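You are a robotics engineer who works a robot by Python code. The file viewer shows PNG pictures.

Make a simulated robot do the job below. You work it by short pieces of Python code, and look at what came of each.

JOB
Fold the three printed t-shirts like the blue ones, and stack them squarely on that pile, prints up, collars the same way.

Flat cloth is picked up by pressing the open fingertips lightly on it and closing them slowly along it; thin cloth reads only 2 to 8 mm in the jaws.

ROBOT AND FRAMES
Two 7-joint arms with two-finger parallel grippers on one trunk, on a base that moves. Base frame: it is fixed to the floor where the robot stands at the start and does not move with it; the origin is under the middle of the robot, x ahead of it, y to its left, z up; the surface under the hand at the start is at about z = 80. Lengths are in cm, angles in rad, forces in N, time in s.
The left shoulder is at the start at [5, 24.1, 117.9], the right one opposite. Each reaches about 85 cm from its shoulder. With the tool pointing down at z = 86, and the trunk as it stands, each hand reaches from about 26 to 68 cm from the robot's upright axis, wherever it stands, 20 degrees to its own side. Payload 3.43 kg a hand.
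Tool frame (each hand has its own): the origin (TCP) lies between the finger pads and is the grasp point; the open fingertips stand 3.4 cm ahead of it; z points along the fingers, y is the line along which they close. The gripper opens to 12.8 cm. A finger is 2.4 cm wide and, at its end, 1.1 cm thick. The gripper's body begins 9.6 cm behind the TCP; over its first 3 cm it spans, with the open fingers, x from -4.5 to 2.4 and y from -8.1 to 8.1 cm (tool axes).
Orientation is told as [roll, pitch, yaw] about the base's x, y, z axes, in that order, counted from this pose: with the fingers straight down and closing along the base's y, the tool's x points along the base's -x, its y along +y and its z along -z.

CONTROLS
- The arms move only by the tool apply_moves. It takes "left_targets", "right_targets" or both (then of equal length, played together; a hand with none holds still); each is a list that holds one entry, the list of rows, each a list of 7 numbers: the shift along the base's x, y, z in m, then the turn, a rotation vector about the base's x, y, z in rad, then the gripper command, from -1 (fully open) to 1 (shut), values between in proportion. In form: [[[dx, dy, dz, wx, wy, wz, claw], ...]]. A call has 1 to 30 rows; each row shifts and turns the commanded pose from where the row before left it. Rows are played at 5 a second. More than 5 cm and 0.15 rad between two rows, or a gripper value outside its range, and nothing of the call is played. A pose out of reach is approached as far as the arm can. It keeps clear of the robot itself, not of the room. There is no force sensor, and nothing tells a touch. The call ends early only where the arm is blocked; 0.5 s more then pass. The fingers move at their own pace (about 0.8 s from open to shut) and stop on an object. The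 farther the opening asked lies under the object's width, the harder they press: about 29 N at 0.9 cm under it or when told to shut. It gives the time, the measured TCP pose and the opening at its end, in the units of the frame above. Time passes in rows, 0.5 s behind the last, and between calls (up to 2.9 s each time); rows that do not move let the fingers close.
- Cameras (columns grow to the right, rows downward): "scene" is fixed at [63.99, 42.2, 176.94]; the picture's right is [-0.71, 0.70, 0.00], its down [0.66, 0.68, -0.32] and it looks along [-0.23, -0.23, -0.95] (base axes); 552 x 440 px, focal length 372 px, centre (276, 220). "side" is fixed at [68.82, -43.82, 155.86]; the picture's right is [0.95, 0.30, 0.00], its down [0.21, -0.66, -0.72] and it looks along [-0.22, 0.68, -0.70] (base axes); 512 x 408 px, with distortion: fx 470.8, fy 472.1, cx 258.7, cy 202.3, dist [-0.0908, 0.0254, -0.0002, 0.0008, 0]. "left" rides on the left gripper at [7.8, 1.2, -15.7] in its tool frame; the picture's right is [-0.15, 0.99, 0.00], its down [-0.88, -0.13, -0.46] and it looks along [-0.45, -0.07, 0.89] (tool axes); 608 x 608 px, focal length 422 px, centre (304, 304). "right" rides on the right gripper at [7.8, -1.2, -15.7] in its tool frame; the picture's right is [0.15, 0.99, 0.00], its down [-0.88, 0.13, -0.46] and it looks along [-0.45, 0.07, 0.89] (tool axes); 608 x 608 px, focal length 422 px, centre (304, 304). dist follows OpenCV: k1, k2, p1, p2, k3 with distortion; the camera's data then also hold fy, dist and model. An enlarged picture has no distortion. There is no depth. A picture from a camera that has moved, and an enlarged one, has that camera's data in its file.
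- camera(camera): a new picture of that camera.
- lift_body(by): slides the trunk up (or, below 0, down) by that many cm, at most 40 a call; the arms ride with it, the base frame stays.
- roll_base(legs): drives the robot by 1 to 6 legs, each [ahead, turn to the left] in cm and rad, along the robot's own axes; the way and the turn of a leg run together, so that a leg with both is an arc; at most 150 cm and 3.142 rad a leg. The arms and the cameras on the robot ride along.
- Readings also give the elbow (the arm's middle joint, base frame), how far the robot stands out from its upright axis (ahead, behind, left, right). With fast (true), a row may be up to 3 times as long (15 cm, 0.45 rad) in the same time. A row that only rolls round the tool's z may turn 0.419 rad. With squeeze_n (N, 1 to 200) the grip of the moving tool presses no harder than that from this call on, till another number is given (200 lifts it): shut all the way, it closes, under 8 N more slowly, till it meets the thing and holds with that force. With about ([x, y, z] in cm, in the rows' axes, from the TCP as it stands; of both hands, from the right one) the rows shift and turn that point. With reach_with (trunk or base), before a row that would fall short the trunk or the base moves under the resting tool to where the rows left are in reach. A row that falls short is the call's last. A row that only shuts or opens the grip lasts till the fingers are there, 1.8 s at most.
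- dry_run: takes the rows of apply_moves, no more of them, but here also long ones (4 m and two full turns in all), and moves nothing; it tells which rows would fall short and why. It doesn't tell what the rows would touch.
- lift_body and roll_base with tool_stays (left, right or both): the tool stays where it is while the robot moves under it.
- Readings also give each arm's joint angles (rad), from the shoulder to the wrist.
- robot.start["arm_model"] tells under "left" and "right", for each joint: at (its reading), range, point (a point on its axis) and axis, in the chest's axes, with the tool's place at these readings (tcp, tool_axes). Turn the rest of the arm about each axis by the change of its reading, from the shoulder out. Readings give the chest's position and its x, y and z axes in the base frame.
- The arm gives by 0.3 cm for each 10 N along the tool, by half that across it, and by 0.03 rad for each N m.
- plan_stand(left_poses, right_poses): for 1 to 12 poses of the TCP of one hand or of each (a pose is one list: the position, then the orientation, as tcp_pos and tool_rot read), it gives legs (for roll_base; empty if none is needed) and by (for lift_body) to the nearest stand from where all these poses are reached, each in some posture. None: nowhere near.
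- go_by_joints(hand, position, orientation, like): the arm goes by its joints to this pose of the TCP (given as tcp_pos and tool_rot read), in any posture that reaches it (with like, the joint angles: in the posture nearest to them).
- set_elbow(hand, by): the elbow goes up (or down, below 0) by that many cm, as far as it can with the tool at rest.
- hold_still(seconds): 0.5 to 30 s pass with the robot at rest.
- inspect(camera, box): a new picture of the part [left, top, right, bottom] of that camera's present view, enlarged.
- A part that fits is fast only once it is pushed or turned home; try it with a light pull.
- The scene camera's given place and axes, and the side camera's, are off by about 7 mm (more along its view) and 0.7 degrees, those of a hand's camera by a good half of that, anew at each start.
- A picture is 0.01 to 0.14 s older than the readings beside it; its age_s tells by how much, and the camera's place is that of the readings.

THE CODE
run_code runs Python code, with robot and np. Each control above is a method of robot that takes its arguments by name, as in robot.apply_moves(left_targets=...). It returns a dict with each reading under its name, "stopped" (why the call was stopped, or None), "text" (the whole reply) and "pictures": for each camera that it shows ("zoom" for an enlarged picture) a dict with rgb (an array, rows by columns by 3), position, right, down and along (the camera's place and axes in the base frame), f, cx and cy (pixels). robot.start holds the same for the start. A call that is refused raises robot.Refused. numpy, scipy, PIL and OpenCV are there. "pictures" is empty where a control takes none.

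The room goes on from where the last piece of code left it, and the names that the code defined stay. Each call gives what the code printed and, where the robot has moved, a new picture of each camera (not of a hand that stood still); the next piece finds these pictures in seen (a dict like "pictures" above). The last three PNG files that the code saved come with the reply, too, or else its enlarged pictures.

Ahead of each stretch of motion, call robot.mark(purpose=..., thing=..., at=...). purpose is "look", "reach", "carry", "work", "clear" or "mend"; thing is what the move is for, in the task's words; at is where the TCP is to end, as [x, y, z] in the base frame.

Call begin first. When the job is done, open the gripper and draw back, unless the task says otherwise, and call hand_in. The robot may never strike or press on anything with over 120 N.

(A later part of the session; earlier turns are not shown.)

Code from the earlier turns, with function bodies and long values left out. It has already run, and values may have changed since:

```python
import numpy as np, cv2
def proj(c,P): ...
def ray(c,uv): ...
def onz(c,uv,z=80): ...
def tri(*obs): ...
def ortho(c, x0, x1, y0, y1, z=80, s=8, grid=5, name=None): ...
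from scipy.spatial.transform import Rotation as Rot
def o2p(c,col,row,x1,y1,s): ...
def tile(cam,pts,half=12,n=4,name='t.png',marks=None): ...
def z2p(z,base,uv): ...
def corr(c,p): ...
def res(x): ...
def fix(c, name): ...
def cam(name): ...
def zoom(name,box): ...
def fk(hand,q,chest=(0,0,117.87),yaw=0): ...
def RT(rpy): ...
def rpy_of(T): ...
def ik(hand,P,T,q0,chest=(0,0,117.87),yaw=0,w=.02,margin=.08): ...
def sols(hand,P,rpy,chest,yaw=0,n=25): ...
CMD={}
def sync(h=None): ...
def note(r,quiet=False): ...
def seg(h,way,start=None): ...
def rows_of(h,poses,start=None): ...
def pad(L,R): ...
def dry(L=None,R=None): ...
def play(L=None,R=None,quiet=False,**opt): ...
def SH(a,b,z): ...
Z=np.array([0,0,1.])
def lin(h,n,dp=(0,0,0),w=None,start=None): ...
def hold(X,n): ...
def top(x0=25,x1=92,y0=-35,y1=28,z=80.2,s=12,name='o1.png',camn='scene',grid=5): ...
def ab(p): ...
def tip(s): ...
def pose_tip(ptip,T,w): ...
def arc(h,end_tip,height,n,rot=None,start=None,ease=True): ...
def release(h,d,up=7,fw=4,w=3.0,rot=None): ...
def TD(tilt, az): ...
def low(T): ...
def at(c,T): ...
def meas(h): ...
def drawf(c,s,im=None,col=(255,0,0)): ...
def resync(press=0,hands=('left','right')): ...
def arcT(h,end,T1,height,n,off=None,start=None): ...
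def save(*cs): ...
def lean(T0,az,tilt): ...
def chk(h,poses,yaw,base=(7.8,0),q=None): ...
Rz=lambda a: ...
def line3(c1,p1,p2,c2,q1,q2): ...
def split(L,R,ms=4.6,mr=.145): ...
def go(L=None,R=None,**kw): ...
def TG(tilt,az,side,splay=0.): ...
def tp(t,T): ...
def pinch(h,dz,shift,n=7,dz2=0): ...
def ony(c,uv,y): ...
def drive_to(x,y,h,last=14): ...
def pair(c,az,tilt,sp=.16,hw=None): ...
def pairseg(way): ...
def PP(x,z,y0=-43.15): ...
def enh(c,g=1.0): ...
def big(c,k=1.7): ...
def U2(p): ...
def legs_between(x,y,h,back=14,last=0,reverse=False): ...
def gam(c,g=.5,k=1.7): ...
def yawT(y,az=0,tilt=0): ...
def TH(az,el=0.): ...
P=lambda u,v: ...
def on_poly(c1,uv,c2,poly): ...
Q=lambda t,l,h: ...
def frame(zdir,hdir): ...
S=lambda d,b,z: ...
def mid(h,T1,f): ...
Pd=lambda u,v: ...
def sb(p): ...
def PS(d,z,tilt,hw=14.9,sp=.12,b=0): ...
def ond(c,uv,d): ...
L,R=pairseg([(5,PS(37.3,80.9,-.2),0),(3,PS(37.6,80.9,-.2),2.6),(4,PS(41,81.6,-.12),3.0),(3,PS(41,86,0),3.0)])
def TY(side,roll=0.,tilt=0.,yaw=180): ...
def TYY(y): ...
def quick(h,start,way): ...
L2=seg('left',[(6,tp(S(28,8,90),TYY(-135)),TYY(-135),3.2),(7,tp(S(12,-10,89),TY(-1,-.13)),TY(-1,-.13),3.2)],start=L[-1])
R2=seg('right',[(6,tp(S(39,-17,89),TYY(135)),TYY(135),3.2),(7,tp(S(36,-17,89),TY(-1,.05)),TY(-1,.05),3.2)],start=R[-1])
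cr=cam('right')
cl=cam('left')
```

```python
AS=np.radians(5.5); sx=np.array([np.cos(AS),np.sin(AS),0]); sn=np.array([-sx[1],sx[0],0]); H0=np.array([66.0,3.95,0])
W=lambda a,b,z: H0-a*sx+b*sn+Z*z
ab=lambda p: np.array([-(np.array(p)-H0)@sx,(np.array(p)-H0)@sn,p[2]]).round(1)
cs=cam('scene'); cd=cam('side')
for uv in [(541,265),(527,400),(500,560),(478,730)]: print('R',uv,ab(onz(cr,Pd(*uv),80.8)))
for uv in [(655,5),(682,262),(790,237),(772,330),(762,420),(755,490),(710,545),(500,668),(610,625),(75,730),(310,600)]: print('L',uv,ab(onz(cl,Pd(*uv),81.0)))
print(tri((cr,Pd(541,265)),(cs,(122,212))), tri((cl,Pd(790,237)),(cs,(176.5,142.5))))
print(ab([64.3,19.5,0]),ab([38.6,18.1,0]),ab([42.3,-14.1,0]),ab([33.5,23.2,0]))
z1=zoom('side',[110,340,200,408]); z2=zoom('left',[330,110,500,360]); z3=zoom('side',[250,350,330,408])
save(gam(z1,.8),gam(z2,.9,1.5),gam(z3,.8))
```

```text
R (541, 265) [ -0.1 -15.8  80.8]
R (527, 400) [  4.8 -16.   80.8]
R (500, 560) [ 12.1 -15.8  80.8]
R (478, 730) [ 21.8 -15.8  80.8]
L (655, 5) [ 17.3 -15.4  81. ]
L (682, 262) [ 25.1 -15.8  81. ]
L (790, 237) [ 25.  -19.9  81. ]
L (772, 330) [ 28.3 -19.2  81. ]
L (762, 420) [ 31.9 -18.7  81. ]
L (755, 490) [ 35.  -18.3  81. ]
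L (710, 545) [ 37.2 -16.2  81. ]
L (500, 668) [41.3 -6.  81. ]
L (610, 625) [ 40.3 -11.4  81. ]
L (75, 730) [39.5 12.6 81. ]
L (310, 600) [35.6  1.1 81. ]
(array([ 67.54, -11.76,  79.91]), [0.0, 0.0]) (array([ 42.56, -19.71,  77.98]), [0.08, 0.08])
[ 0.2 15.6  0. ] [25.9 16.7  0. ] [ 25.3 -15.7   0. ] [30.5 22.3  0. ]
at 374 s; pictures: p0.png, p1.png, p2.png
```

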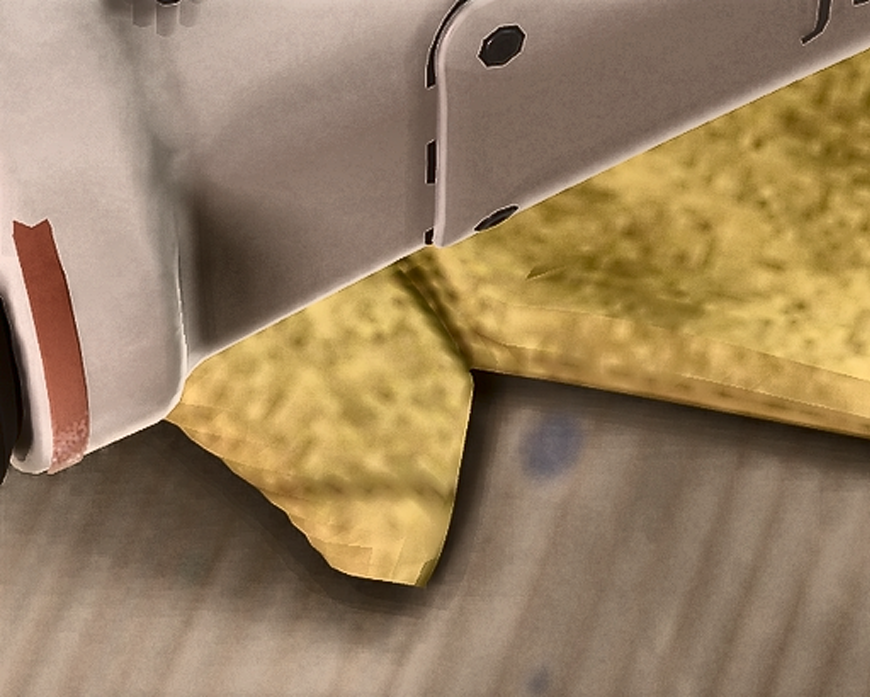

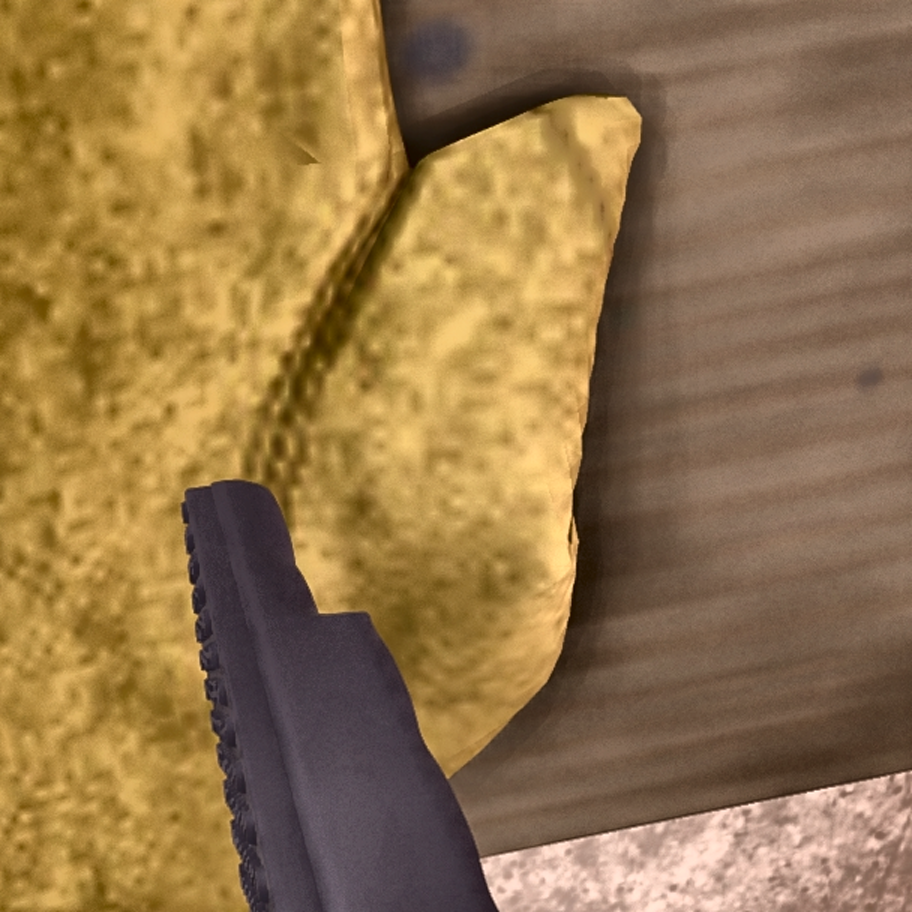

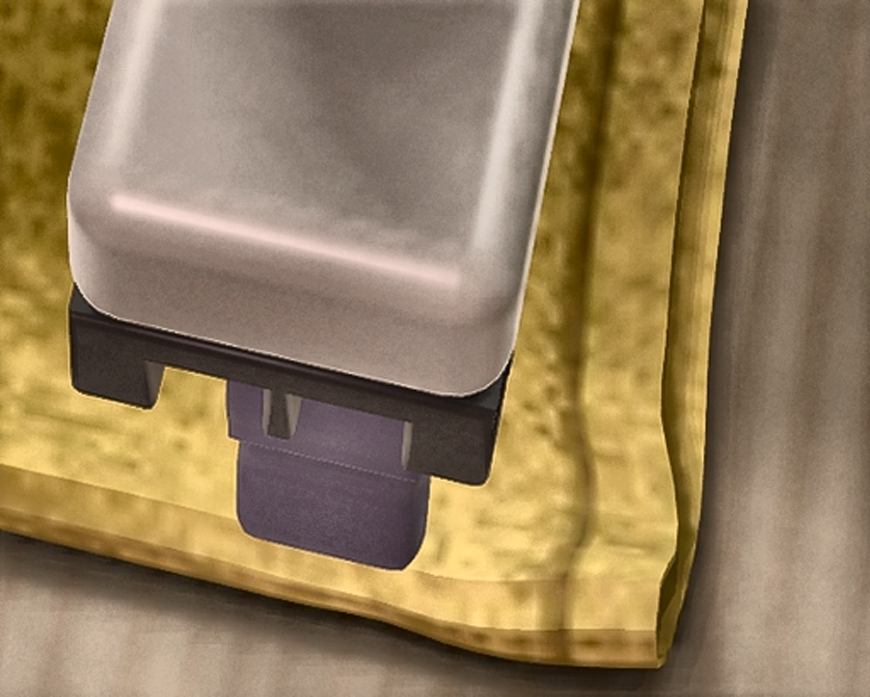

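```python
def TS(side,roll=0.,tilt=0.,dyaw=0.):
    return Rz(AS+dyaw)@Rot.from_euler('y',-tilt).as_matrix()@Rot.from_euler('x',-side*roll).as_matrix()@RT([0,0,np.pi])
resync()
Tl=TS(-1,-.1); Tr=TS(-1,.0)
L=seg('left',[(5,tp(W(32,-17.2,84.5),Tl),Tl,3.9),(4,tp(W(32,-17.3,80.9),Tl),Tl,3.9)])
R=seg('right',[(5,tp(W(3.8,-14.9,83.5),Tr),Tr,3.2),(4,tp(W(3.8,-14.9,80.4),Tr),Tr,3.2)])
r=go(L,R)
print(ab(tip(meas('left'))),ab(tip(meas('right'))))
cr=cam('right'); cl=cam('left'); save(big(cl),big(cr))
```

```text
left n 9 max step 3.06 0.009
right n 9 max step 1.33 0.011
every row is in reach
t 376.6 stop None base [8.36, 0.69, 0.031] chest [7.76, 0.77, 117.99]
  left [35.88, -15.83, 84.28] [0.098, -0.006, -3.045] open 3.92 | cmd [ 35.77 -16.    84.28] q [ 1.52 -0.3  -1.86  1.55  1.5  -1.2  -1.19]
  right [63.68, -11.16, 83.89] [-0.002, -0.003, -3.048] open 3.21 | cmd [ 63.65 -11.25  83.8 ] q [ 1.52  0.37 -1.85  1.2   1.64 -1.28 -2.38]
[ 31.9 -17.1  80.9] [  3.8 -14.8  80.5]
at 377 s; pictures: scene, right, left, side, p0.png, p1.png
```

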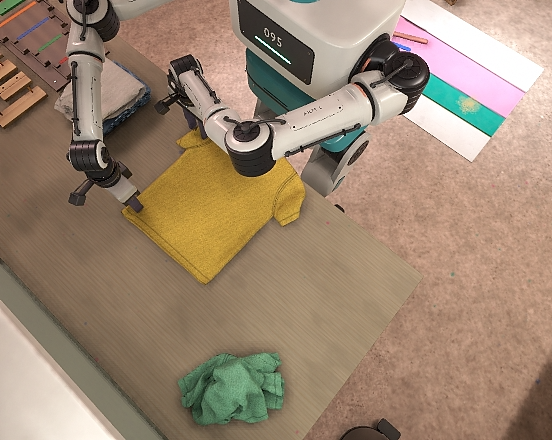

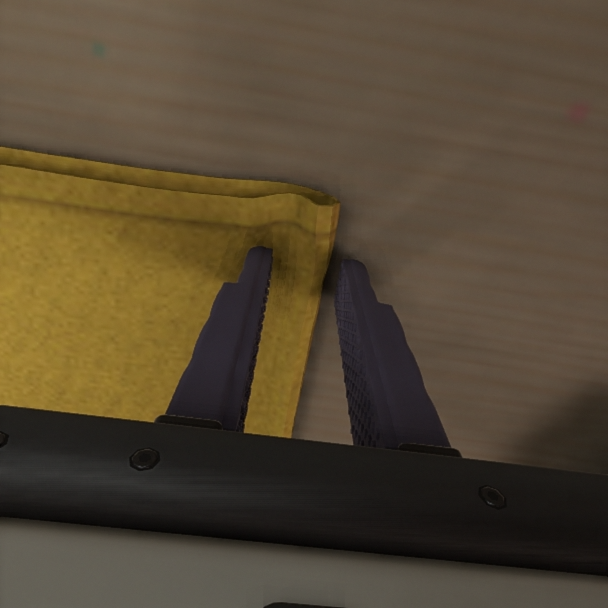

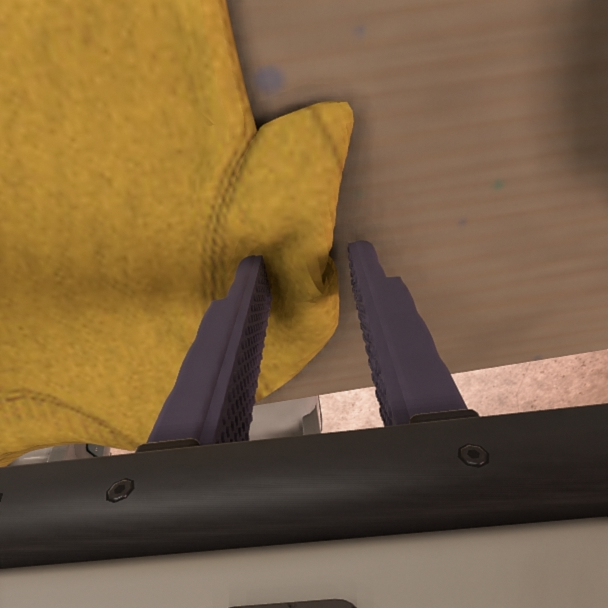

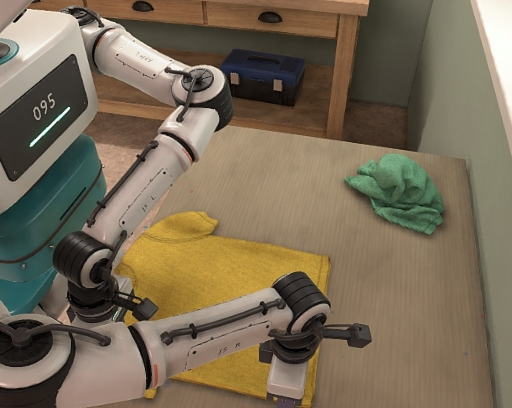

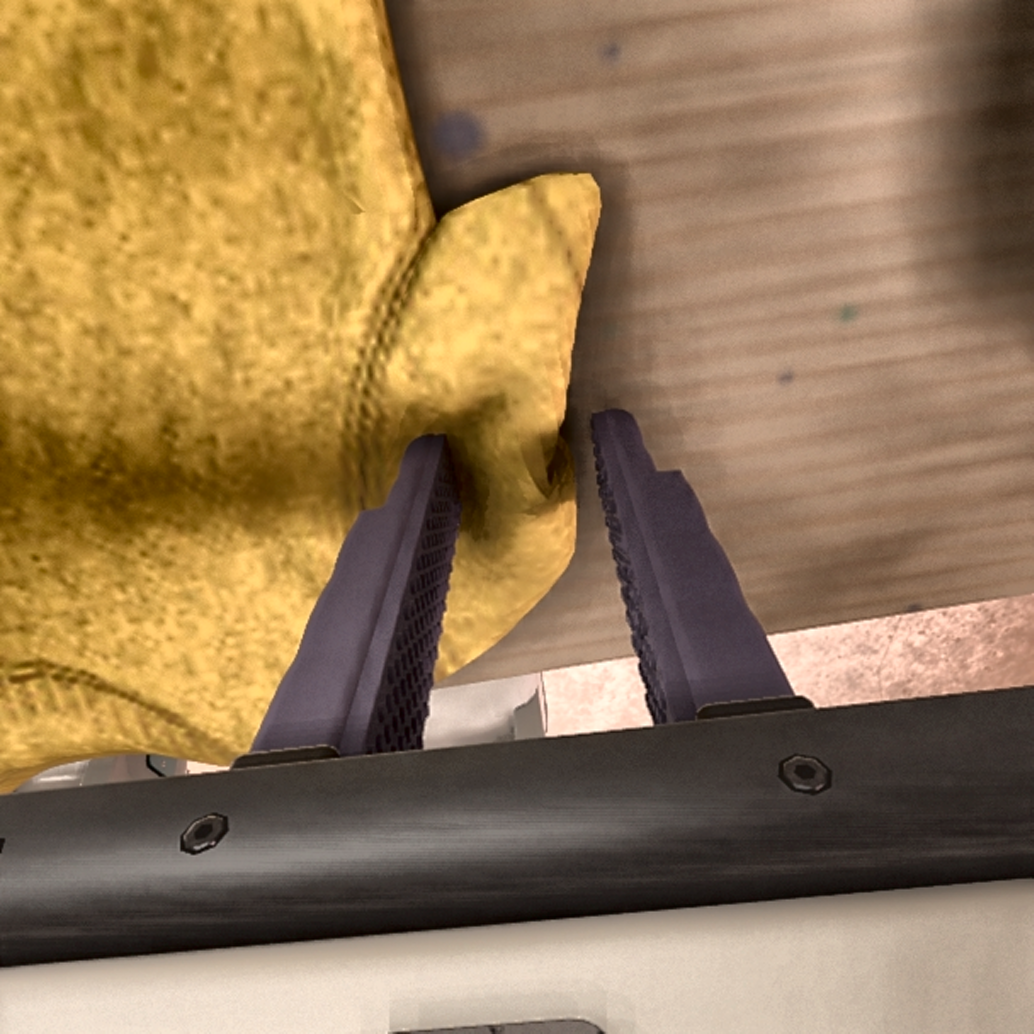

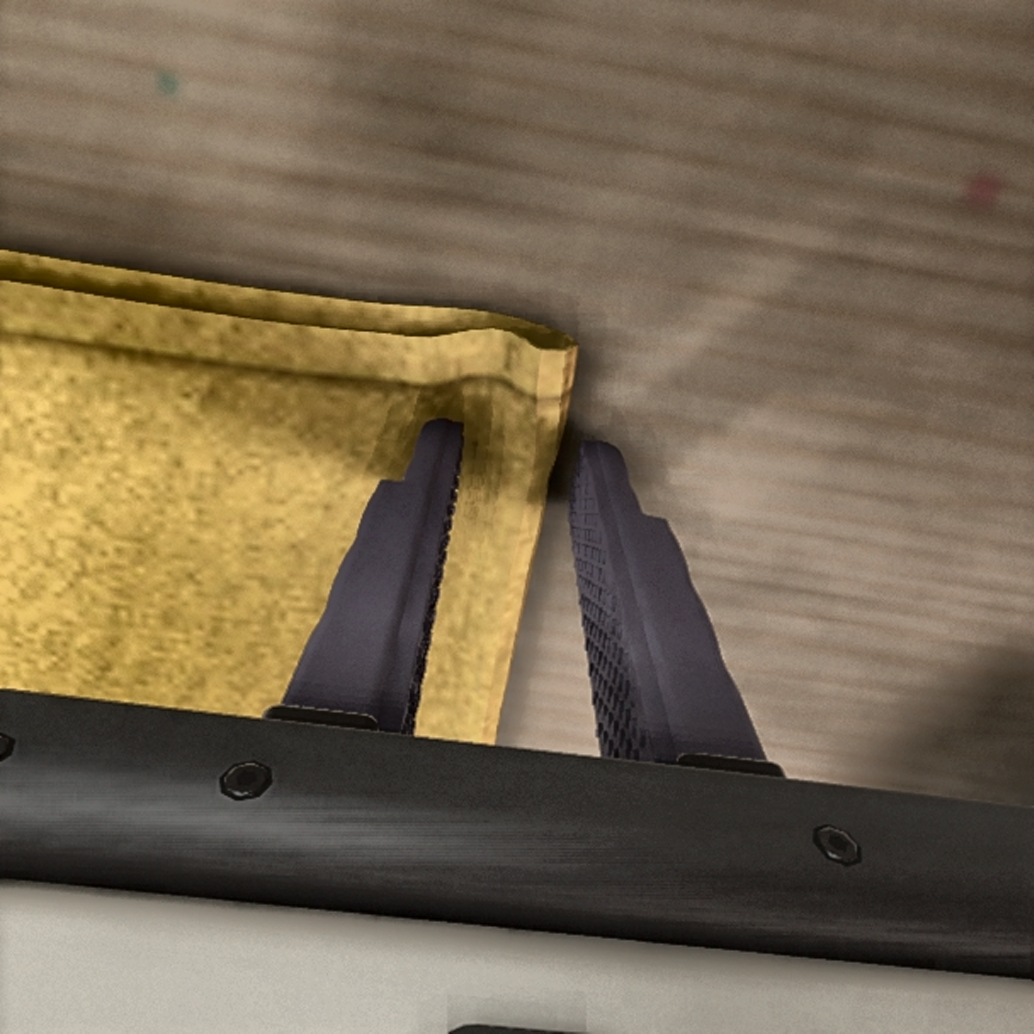

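```python
resync()
L=pinch('left',-.35,sn*1.75,n=7,dz2=-.2); R=pinch('right',-.42,sn*1.45,n=7)
r=go(L,R)
print(ab(tip(meas('left'))),ab(tip(meas('right'))))
zl=zoom('left',[200,130,420,350]); zr=zoom('right',[200,130,420,350]); save(gam(zl,.9,1.5),gam(zr,.7,1.5))
```

```text
left n 11 max step 0.25 0.0
right n 11 max step 0.21 0.0
every row is in reach
t 378.9 stop None base [8.36, 0.69, 0.031] chest [7.93, 0.75, 117.98]
  left [35.63, -14.26, 83.84] [0.106, 0.0, -3.042] open 0.46 | cmd [ 35.71 -14.09  83.73] q [ 1.53 -0.25 -1.88  1.63  1.46 -1.18 -1.16]
  right [63.61, -9.61, 83.76] [0.003, 0.002, -3.046] open 0.24 | cmd [63.54 -9.72 83.47] q [ 1.52  0.33 -1.87  1.18  1.65 -1.27 -2.35]
[ 32.  -15.6  80.5] [  3.7 -13.3  80.4]
at 379 s; pictures: scene, right, left, side, p0.png, p1.png
```

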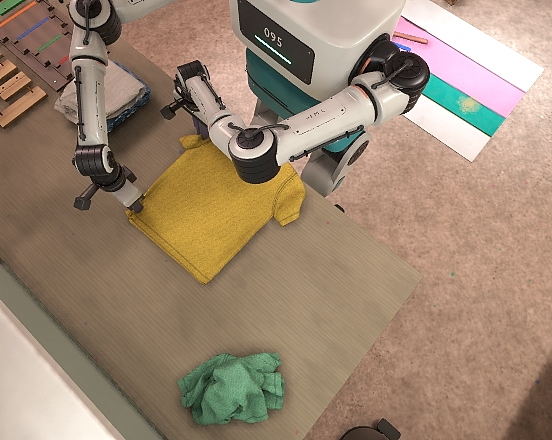

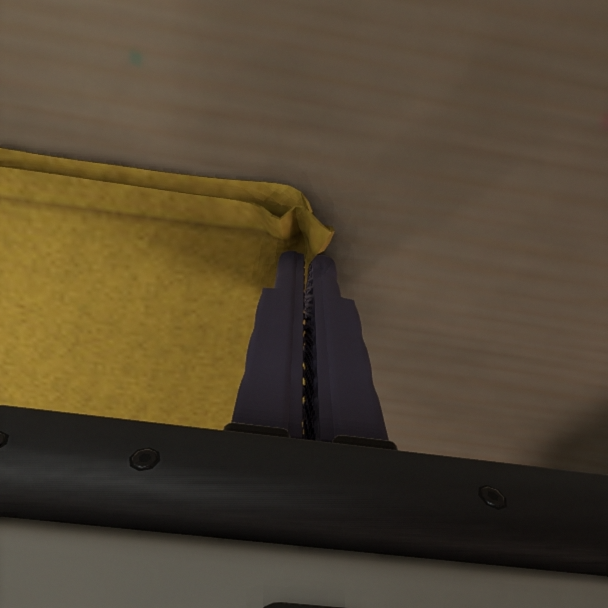

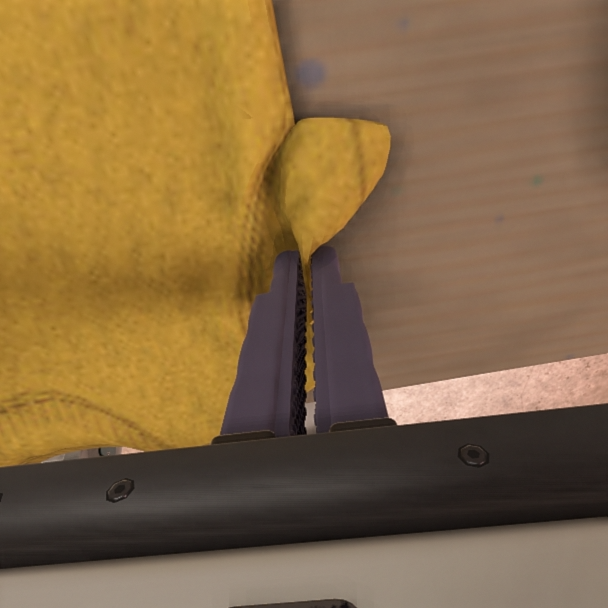

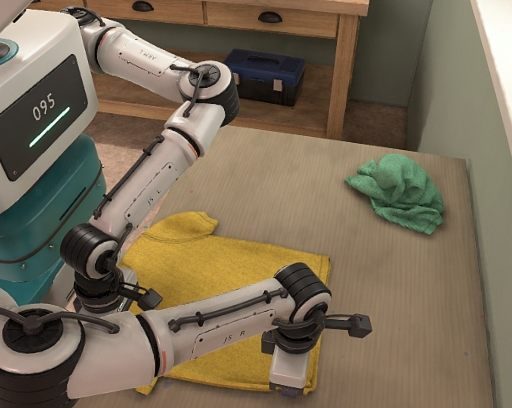

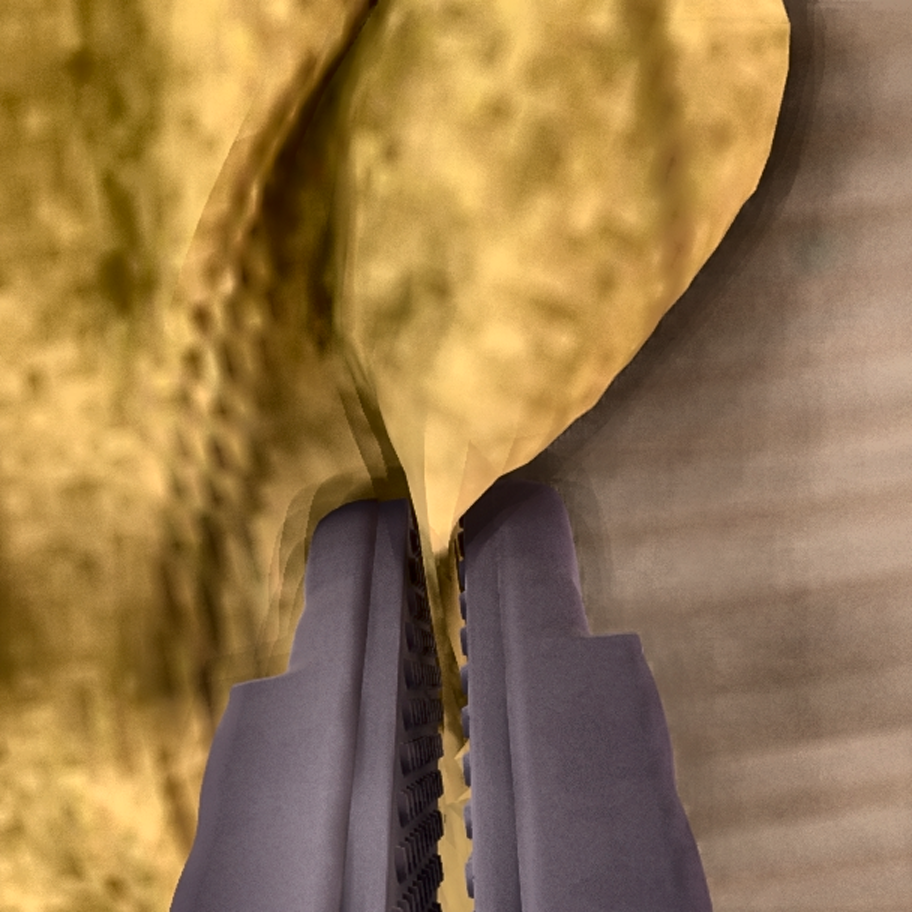

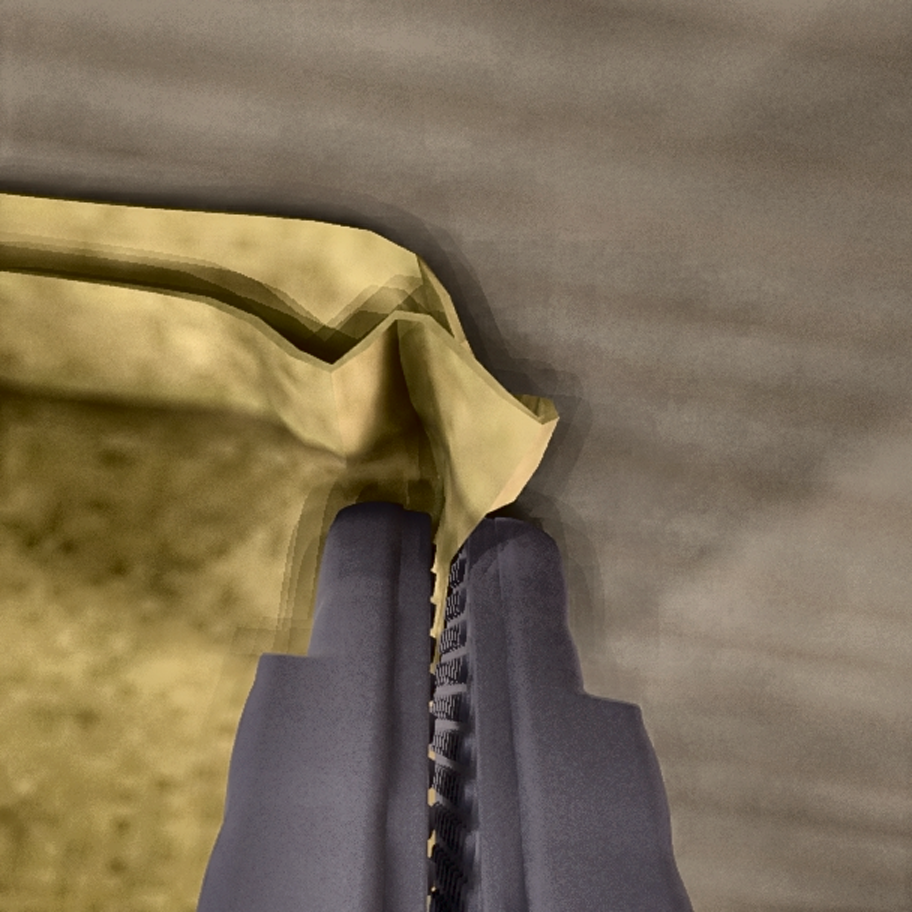

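```python
resync(); CMD['left']['w']=0; CMD['right']['w']=0
OFF=[0,0,3.4]
L=arcT('left',W(32,-1.9,82.4),TS(-1,-.3),5.0,13,OFF); R=arcT('right',W(3.8,-4.8,81.7),TS(-1,-.15),3.2,13,OFF)
robot.mark(purpose='work',thing='yellow t-shirt (fold the right side in)',at=list(R[-1]['p'].round(1)))
r=go(L,R)
cr=cam('right'); cl=cam('left'); top(12,72,-30,32,81,14,'o1.png'); save(big(cl),big(cr))
```

```text
left n 13 max step 1.54 0.015
right n 13 max step 0.98 0.011
every row is in reach
t 381.9 stop None base [8.36, 0.69, 0.031] chest [7.92, 0.8, 118.33]
  left [34.19, 0.17, 85.5] [0.29, 0.0, -3.045] open 0.46 | cmd [34.23 -0.01 85.65] q [ 1.54  0.34 -1.94  2.26  1.16 -1.04 -1.06]
  right [62.53, -0.75, 84.76] [0.15, -0.008, -3.049] open 0.24 | cmd [62.63 -0.69 85.06] q [ 1.52 -0.01 -1.88  0.94  1.62 -1.41 -2.24]
at 382 s; pictures: scene, right, left, side, o1.png, p0.png, p1.png
```

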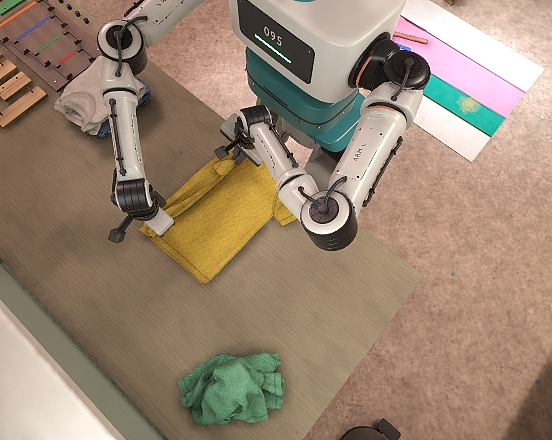

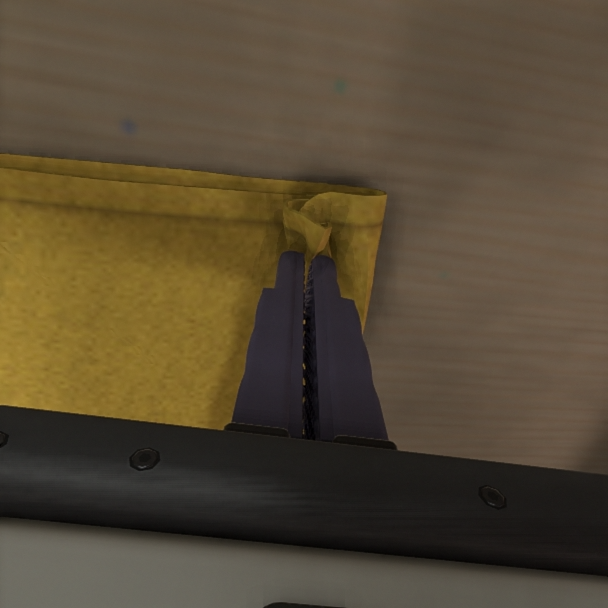

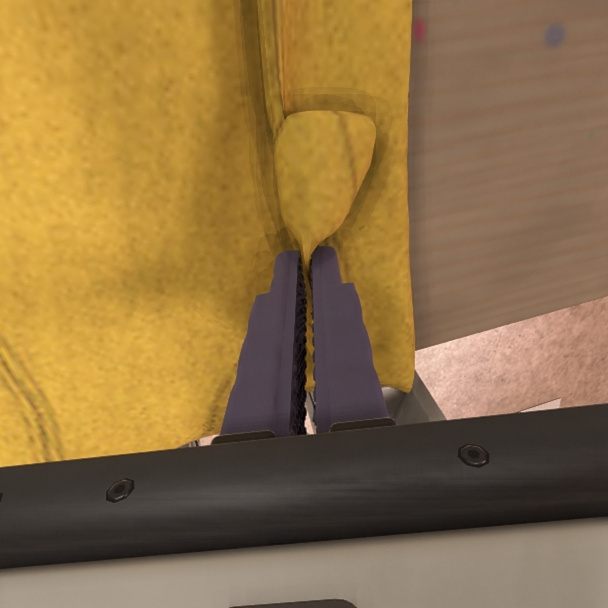

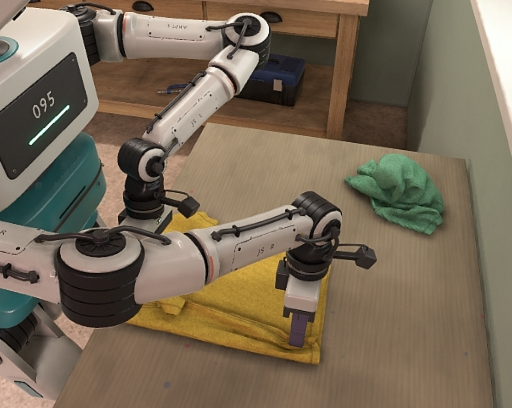

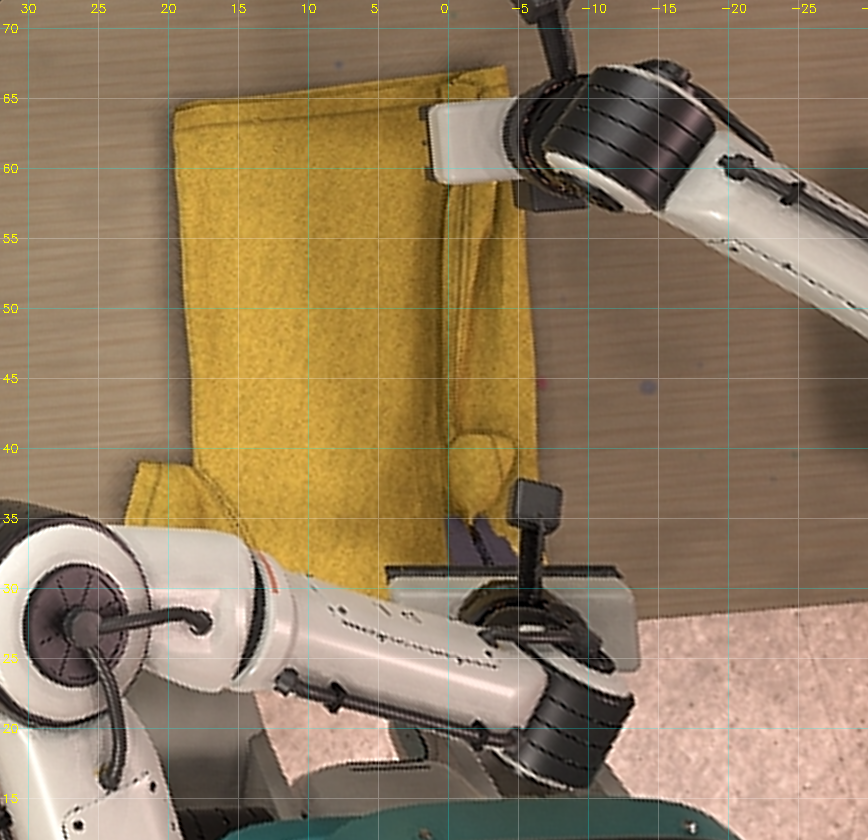

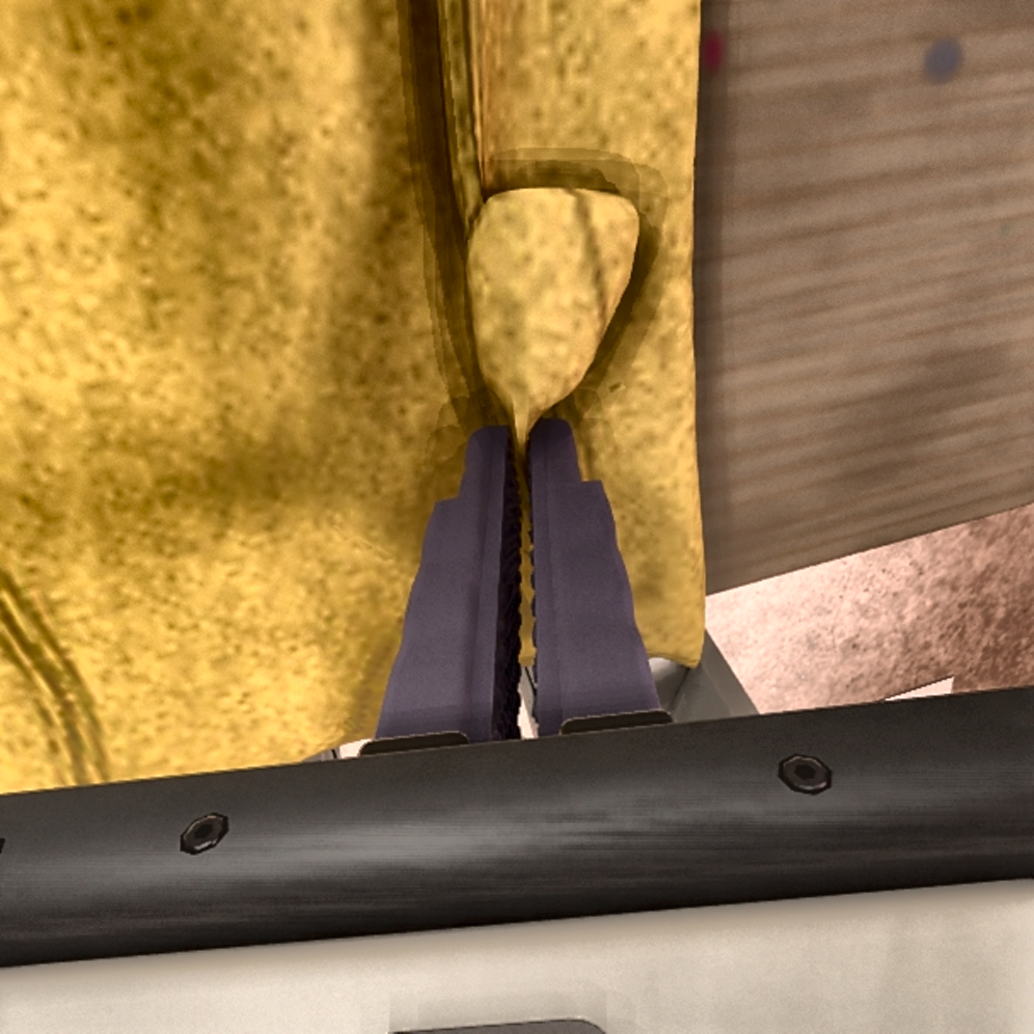

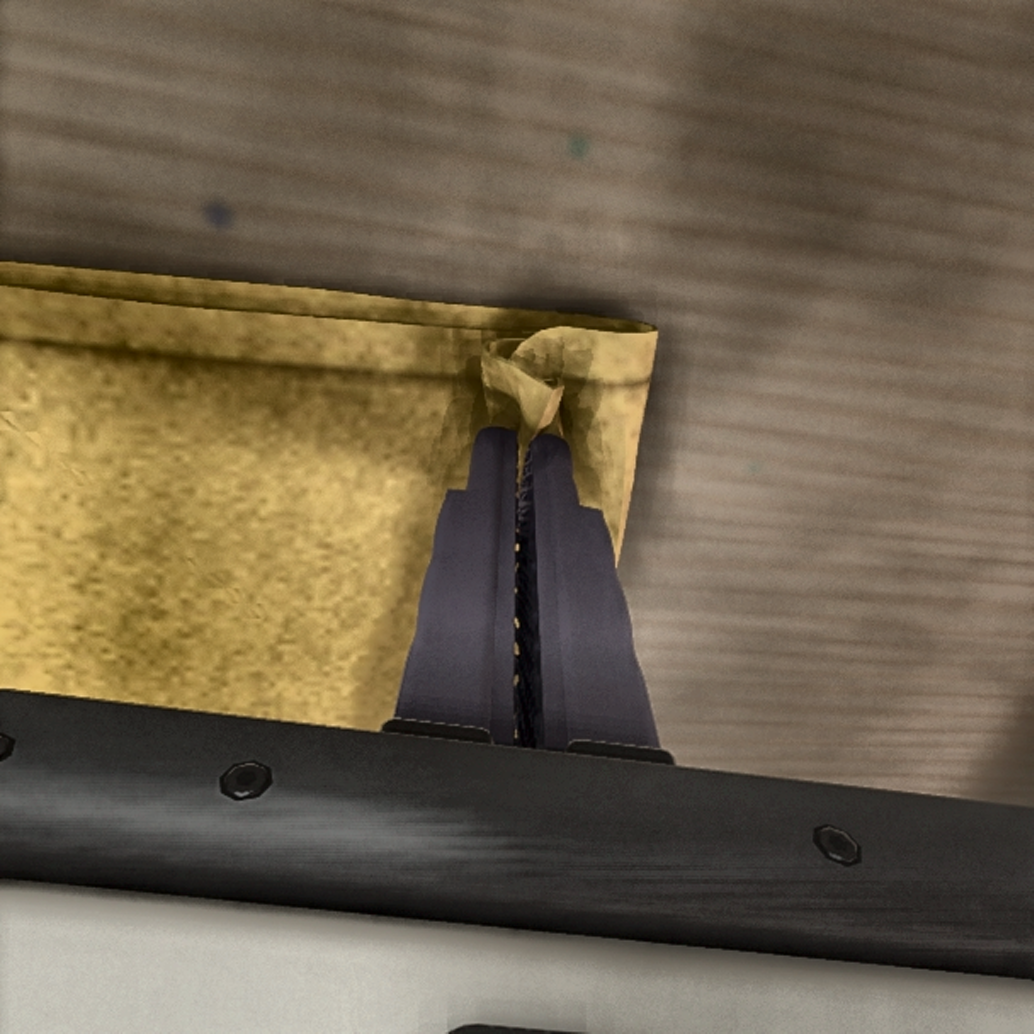

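```python
for uv in [(700,50),(695,260),(703,500),(700,660)]: print(ab(onz(cl,Pd(*uv),80.8)))
for uv in [(657,327),(620,560)]: print(ab(onz(cr,Pd(*uv),80.8)))
resync(); CMD['left']['w']=0; CMD['right']['w']=0
Tl=TS(-1,.0); Tr=TS(-1,.03)
L=seg('left',[(4,tp(W(31.7,-2.3,82.3),TS(-1,-.1)),TS(-1,-.1),3.5),(3,tp(W(31.4,-.5,81.9),Tl),Tl,3.5),(6,tp(W(31.2,5.0,81.7),Tl),Tl,3.5),(4,tp(W(31.2,7,86),Tl),Tl,3.5)])
R=seg('right',[(4,tp(W(3.8,-4.9,81.55),Tr),Tr,3.2),(3,tp(W(3.8,-3.4,81.3),Tr),Tr,3.2),(6,tp(W(3.8,1.2,81.2),Tr),Tr,3.2),(4,tp(W(3.8,2,86),Tr),Tr,3.2)])
r=go(L,R)
cr=cam('right'); cl=cam('left'); top(12,72,-30,32,81,14,'o1.png'); save(big(cl),big(cr))
```

```text
[22.5 -8.5 80.8]
[27.6 -8.2 80.8]
[35.4 -8.2 80.8]
[42.1 -7.9 80.8]
[-0.5 -8.2 80.8]
[ 6.9 -8.8 80.8]
left n 17 max step 1.57 0.048
right n 17 max step 1.7 0.045
every row is in reach
t 386.5 stop None base [8.36, 0.69, 0.031] chest [7.92, 0.79, 118.28]
  left [34.42, 7.87, 89.45] [0.006, -0.001, -3.047] open 3.45 | cmd [34.27  7.93 89.4 ] q [ 1.72  0.39 -1.9   2.3   1.49 -1.27 -1.17]
  right [62.07, 5.47, 89.26] [-0.03, 0.004, -3.042] open 3.23 | cmd [62.04  5.48 89.4 ] q [ 1.56 -0.04 -1.76  0.94  1.69 -1.39 -2.24]
at 387 s; pictures: scene, right, left, side, o1.png, p0.png, p1.png
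```

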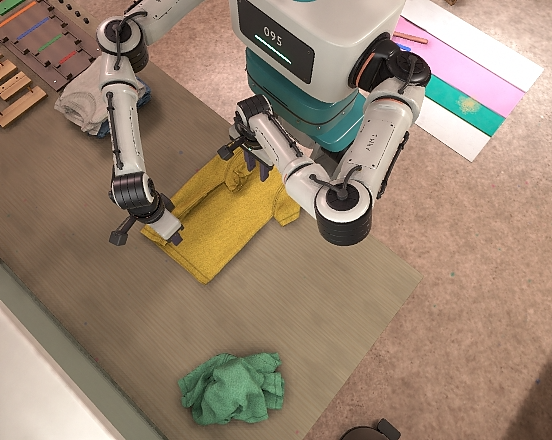

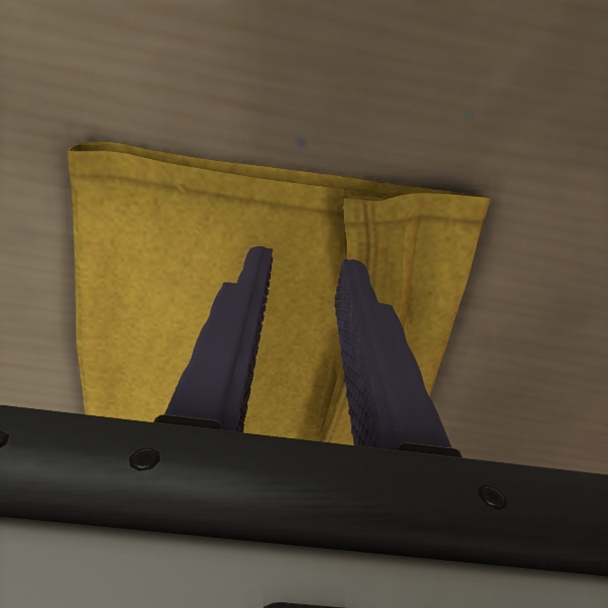

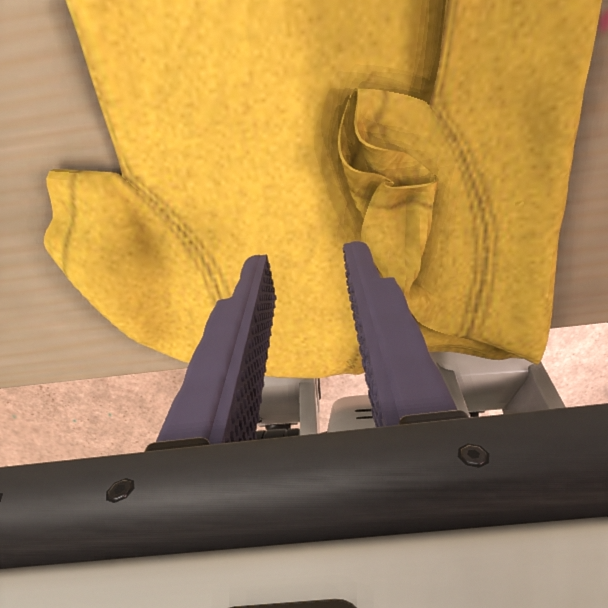

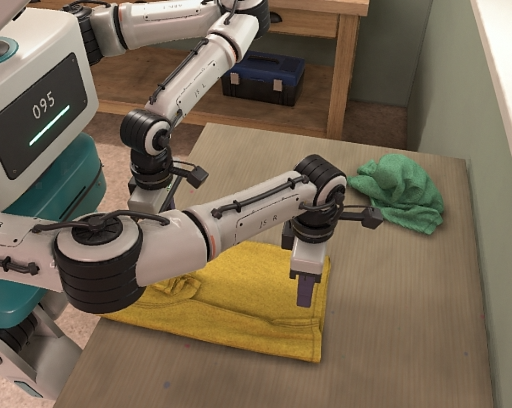

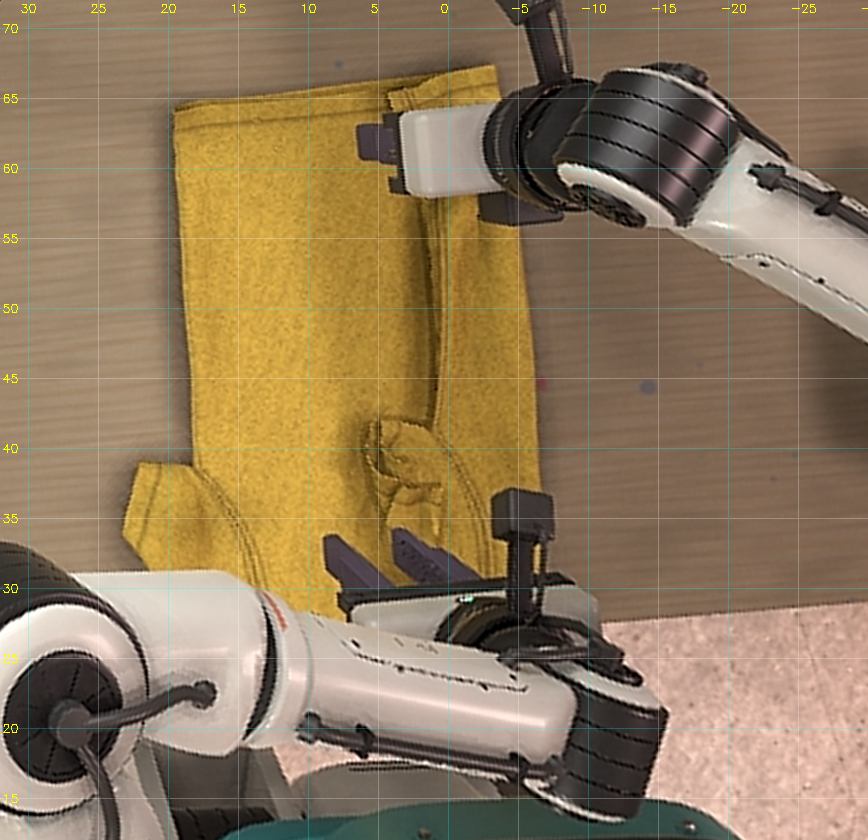

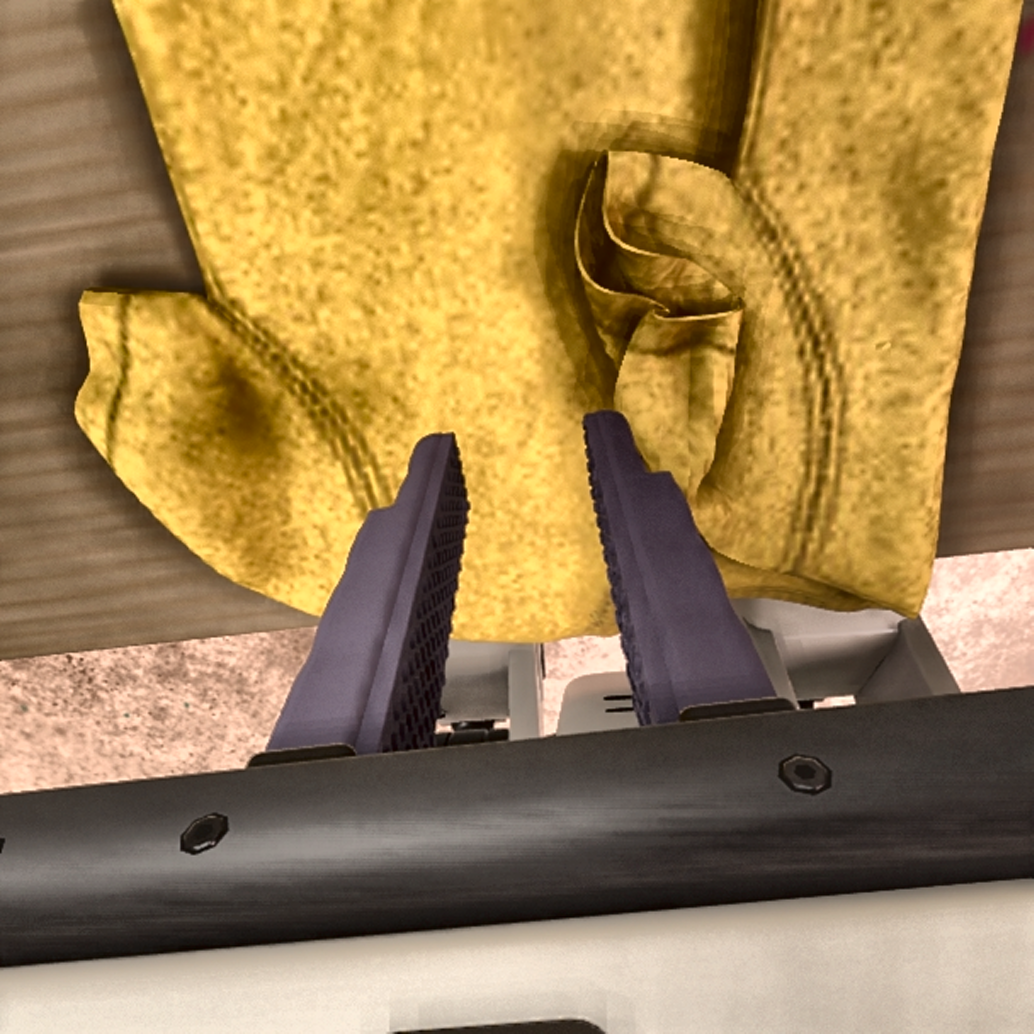

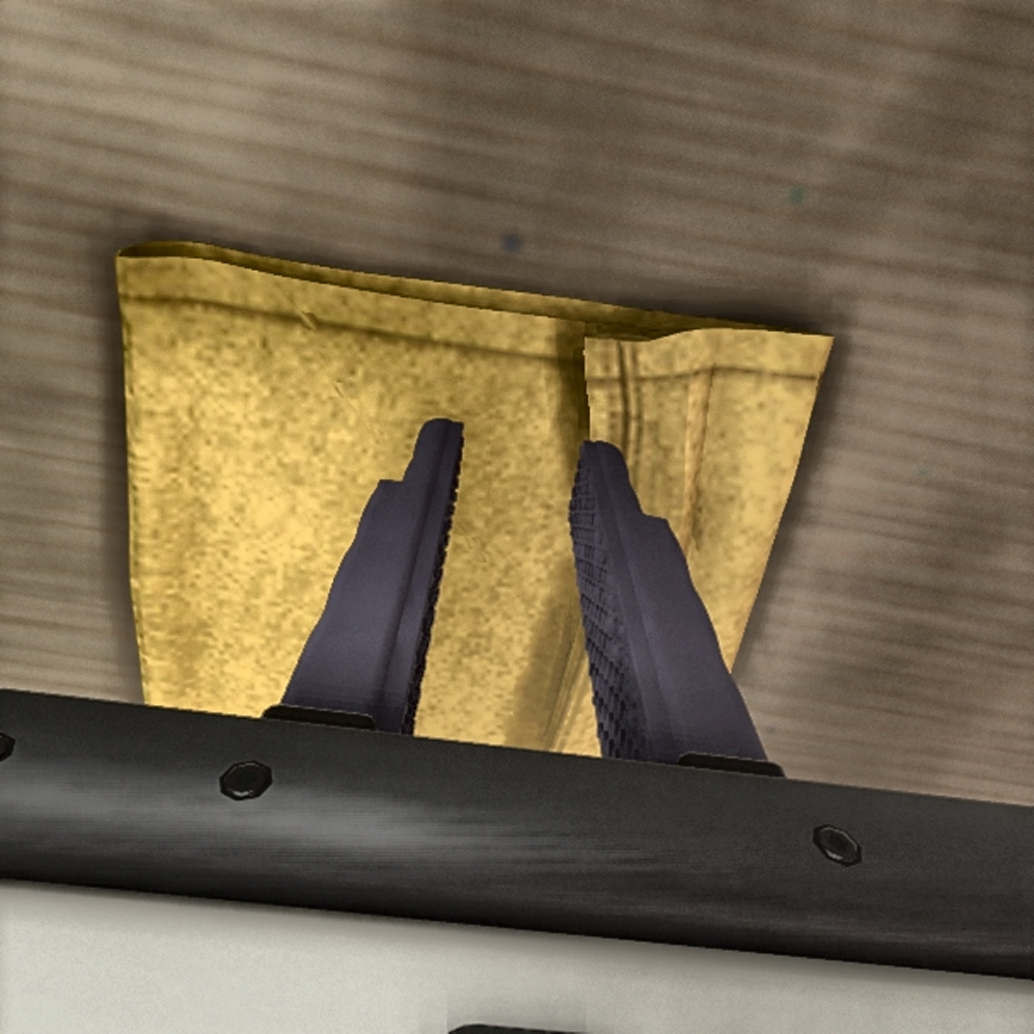

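```python
for uv in [(112,2),(207,290),(82,292),(76,410),(108,462),(150,515),(205,560),(260,590),(320,615),(1020,5),(965,300),(940,480),(918,615),(607,152),(578,240),(540,643)]: print('L',uv,ab(onz(cl,Pd(*uv),81.1)))
for uv in [(117,255),(128,450),(143,700),(832,338),(790,480),(733,670),(585,338)]: print('R',uv,ab(onz(cr,Pd(*uv),80.8)))
resync()
Tl=TS(1,.0); Tr=TS(1,-.2)
L=seg('left',[(6,tp(W(24,18,89),Tl),Tl,3.0),(7,tp(W(6,15.5,87),Tl),Tl,2.8),(5,tp(W(3.6,14.9,84.5),Tl),Tl,2.8)])
R=seg('right',[(6,tp(W(17,-5,89),TS(1,-.05)),TS(1,-.05),3.4),(6,tp(W(31,6,88.5),Tr),Tr,3.9),(6,tp(W(34,18.8,85.5),Tr),Tr,3.9)])
print(dry(*split(L,R)))
```

```text
L (112, 2) [18.1 16.  81.1]
L (207, 290) [25.7 16.1 81.1]
L (82, 292) [25.1 20.  81.1]
L (76, 410) [28.8 21.9 81.1]
L (108, 462) [30.8 21.6 81.1]
L (150, 515) [33.  21.  81.1]
L (205, 560) [35.2 19.6 81.1]
L (260, 590) [36.8 18.  81.1]
L (320, 615) [38.3 16.  81.1]
L (1020, 5) [21.9 -8.1 81.1]
L (965, 300) [29.6 -7.6 81.1]
L (940, 480) [36.  -7.6 81.1]
L (918, 615) [41.9 -7.4 81.1]
L (607, 152) [23.7  3.3 81.1]
L (578, 240) [26.   4.4 81.1]
L (540, 643) [41.   7.6 81.1]
R (117, 255) [ 0.5 15.6 80.8]
R (128, 450) [ 7.3 15.8 80.8]
R (143, 700) [19.1 16.2 80.8]
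R (832, 338) [-0.6 -7.5 80.8]
R (790, 480) [ 4.5 -7.8 80.8]
R (733, 670) [13.  -8.2 80.8]
R (585, 338) [ 0.7  0.4 80.8]
left n 18 max step 3.34 0.001
right n 18 max step 3.38 0.025
every row is in reach
True
at 387 s; pictures: scene, side
```

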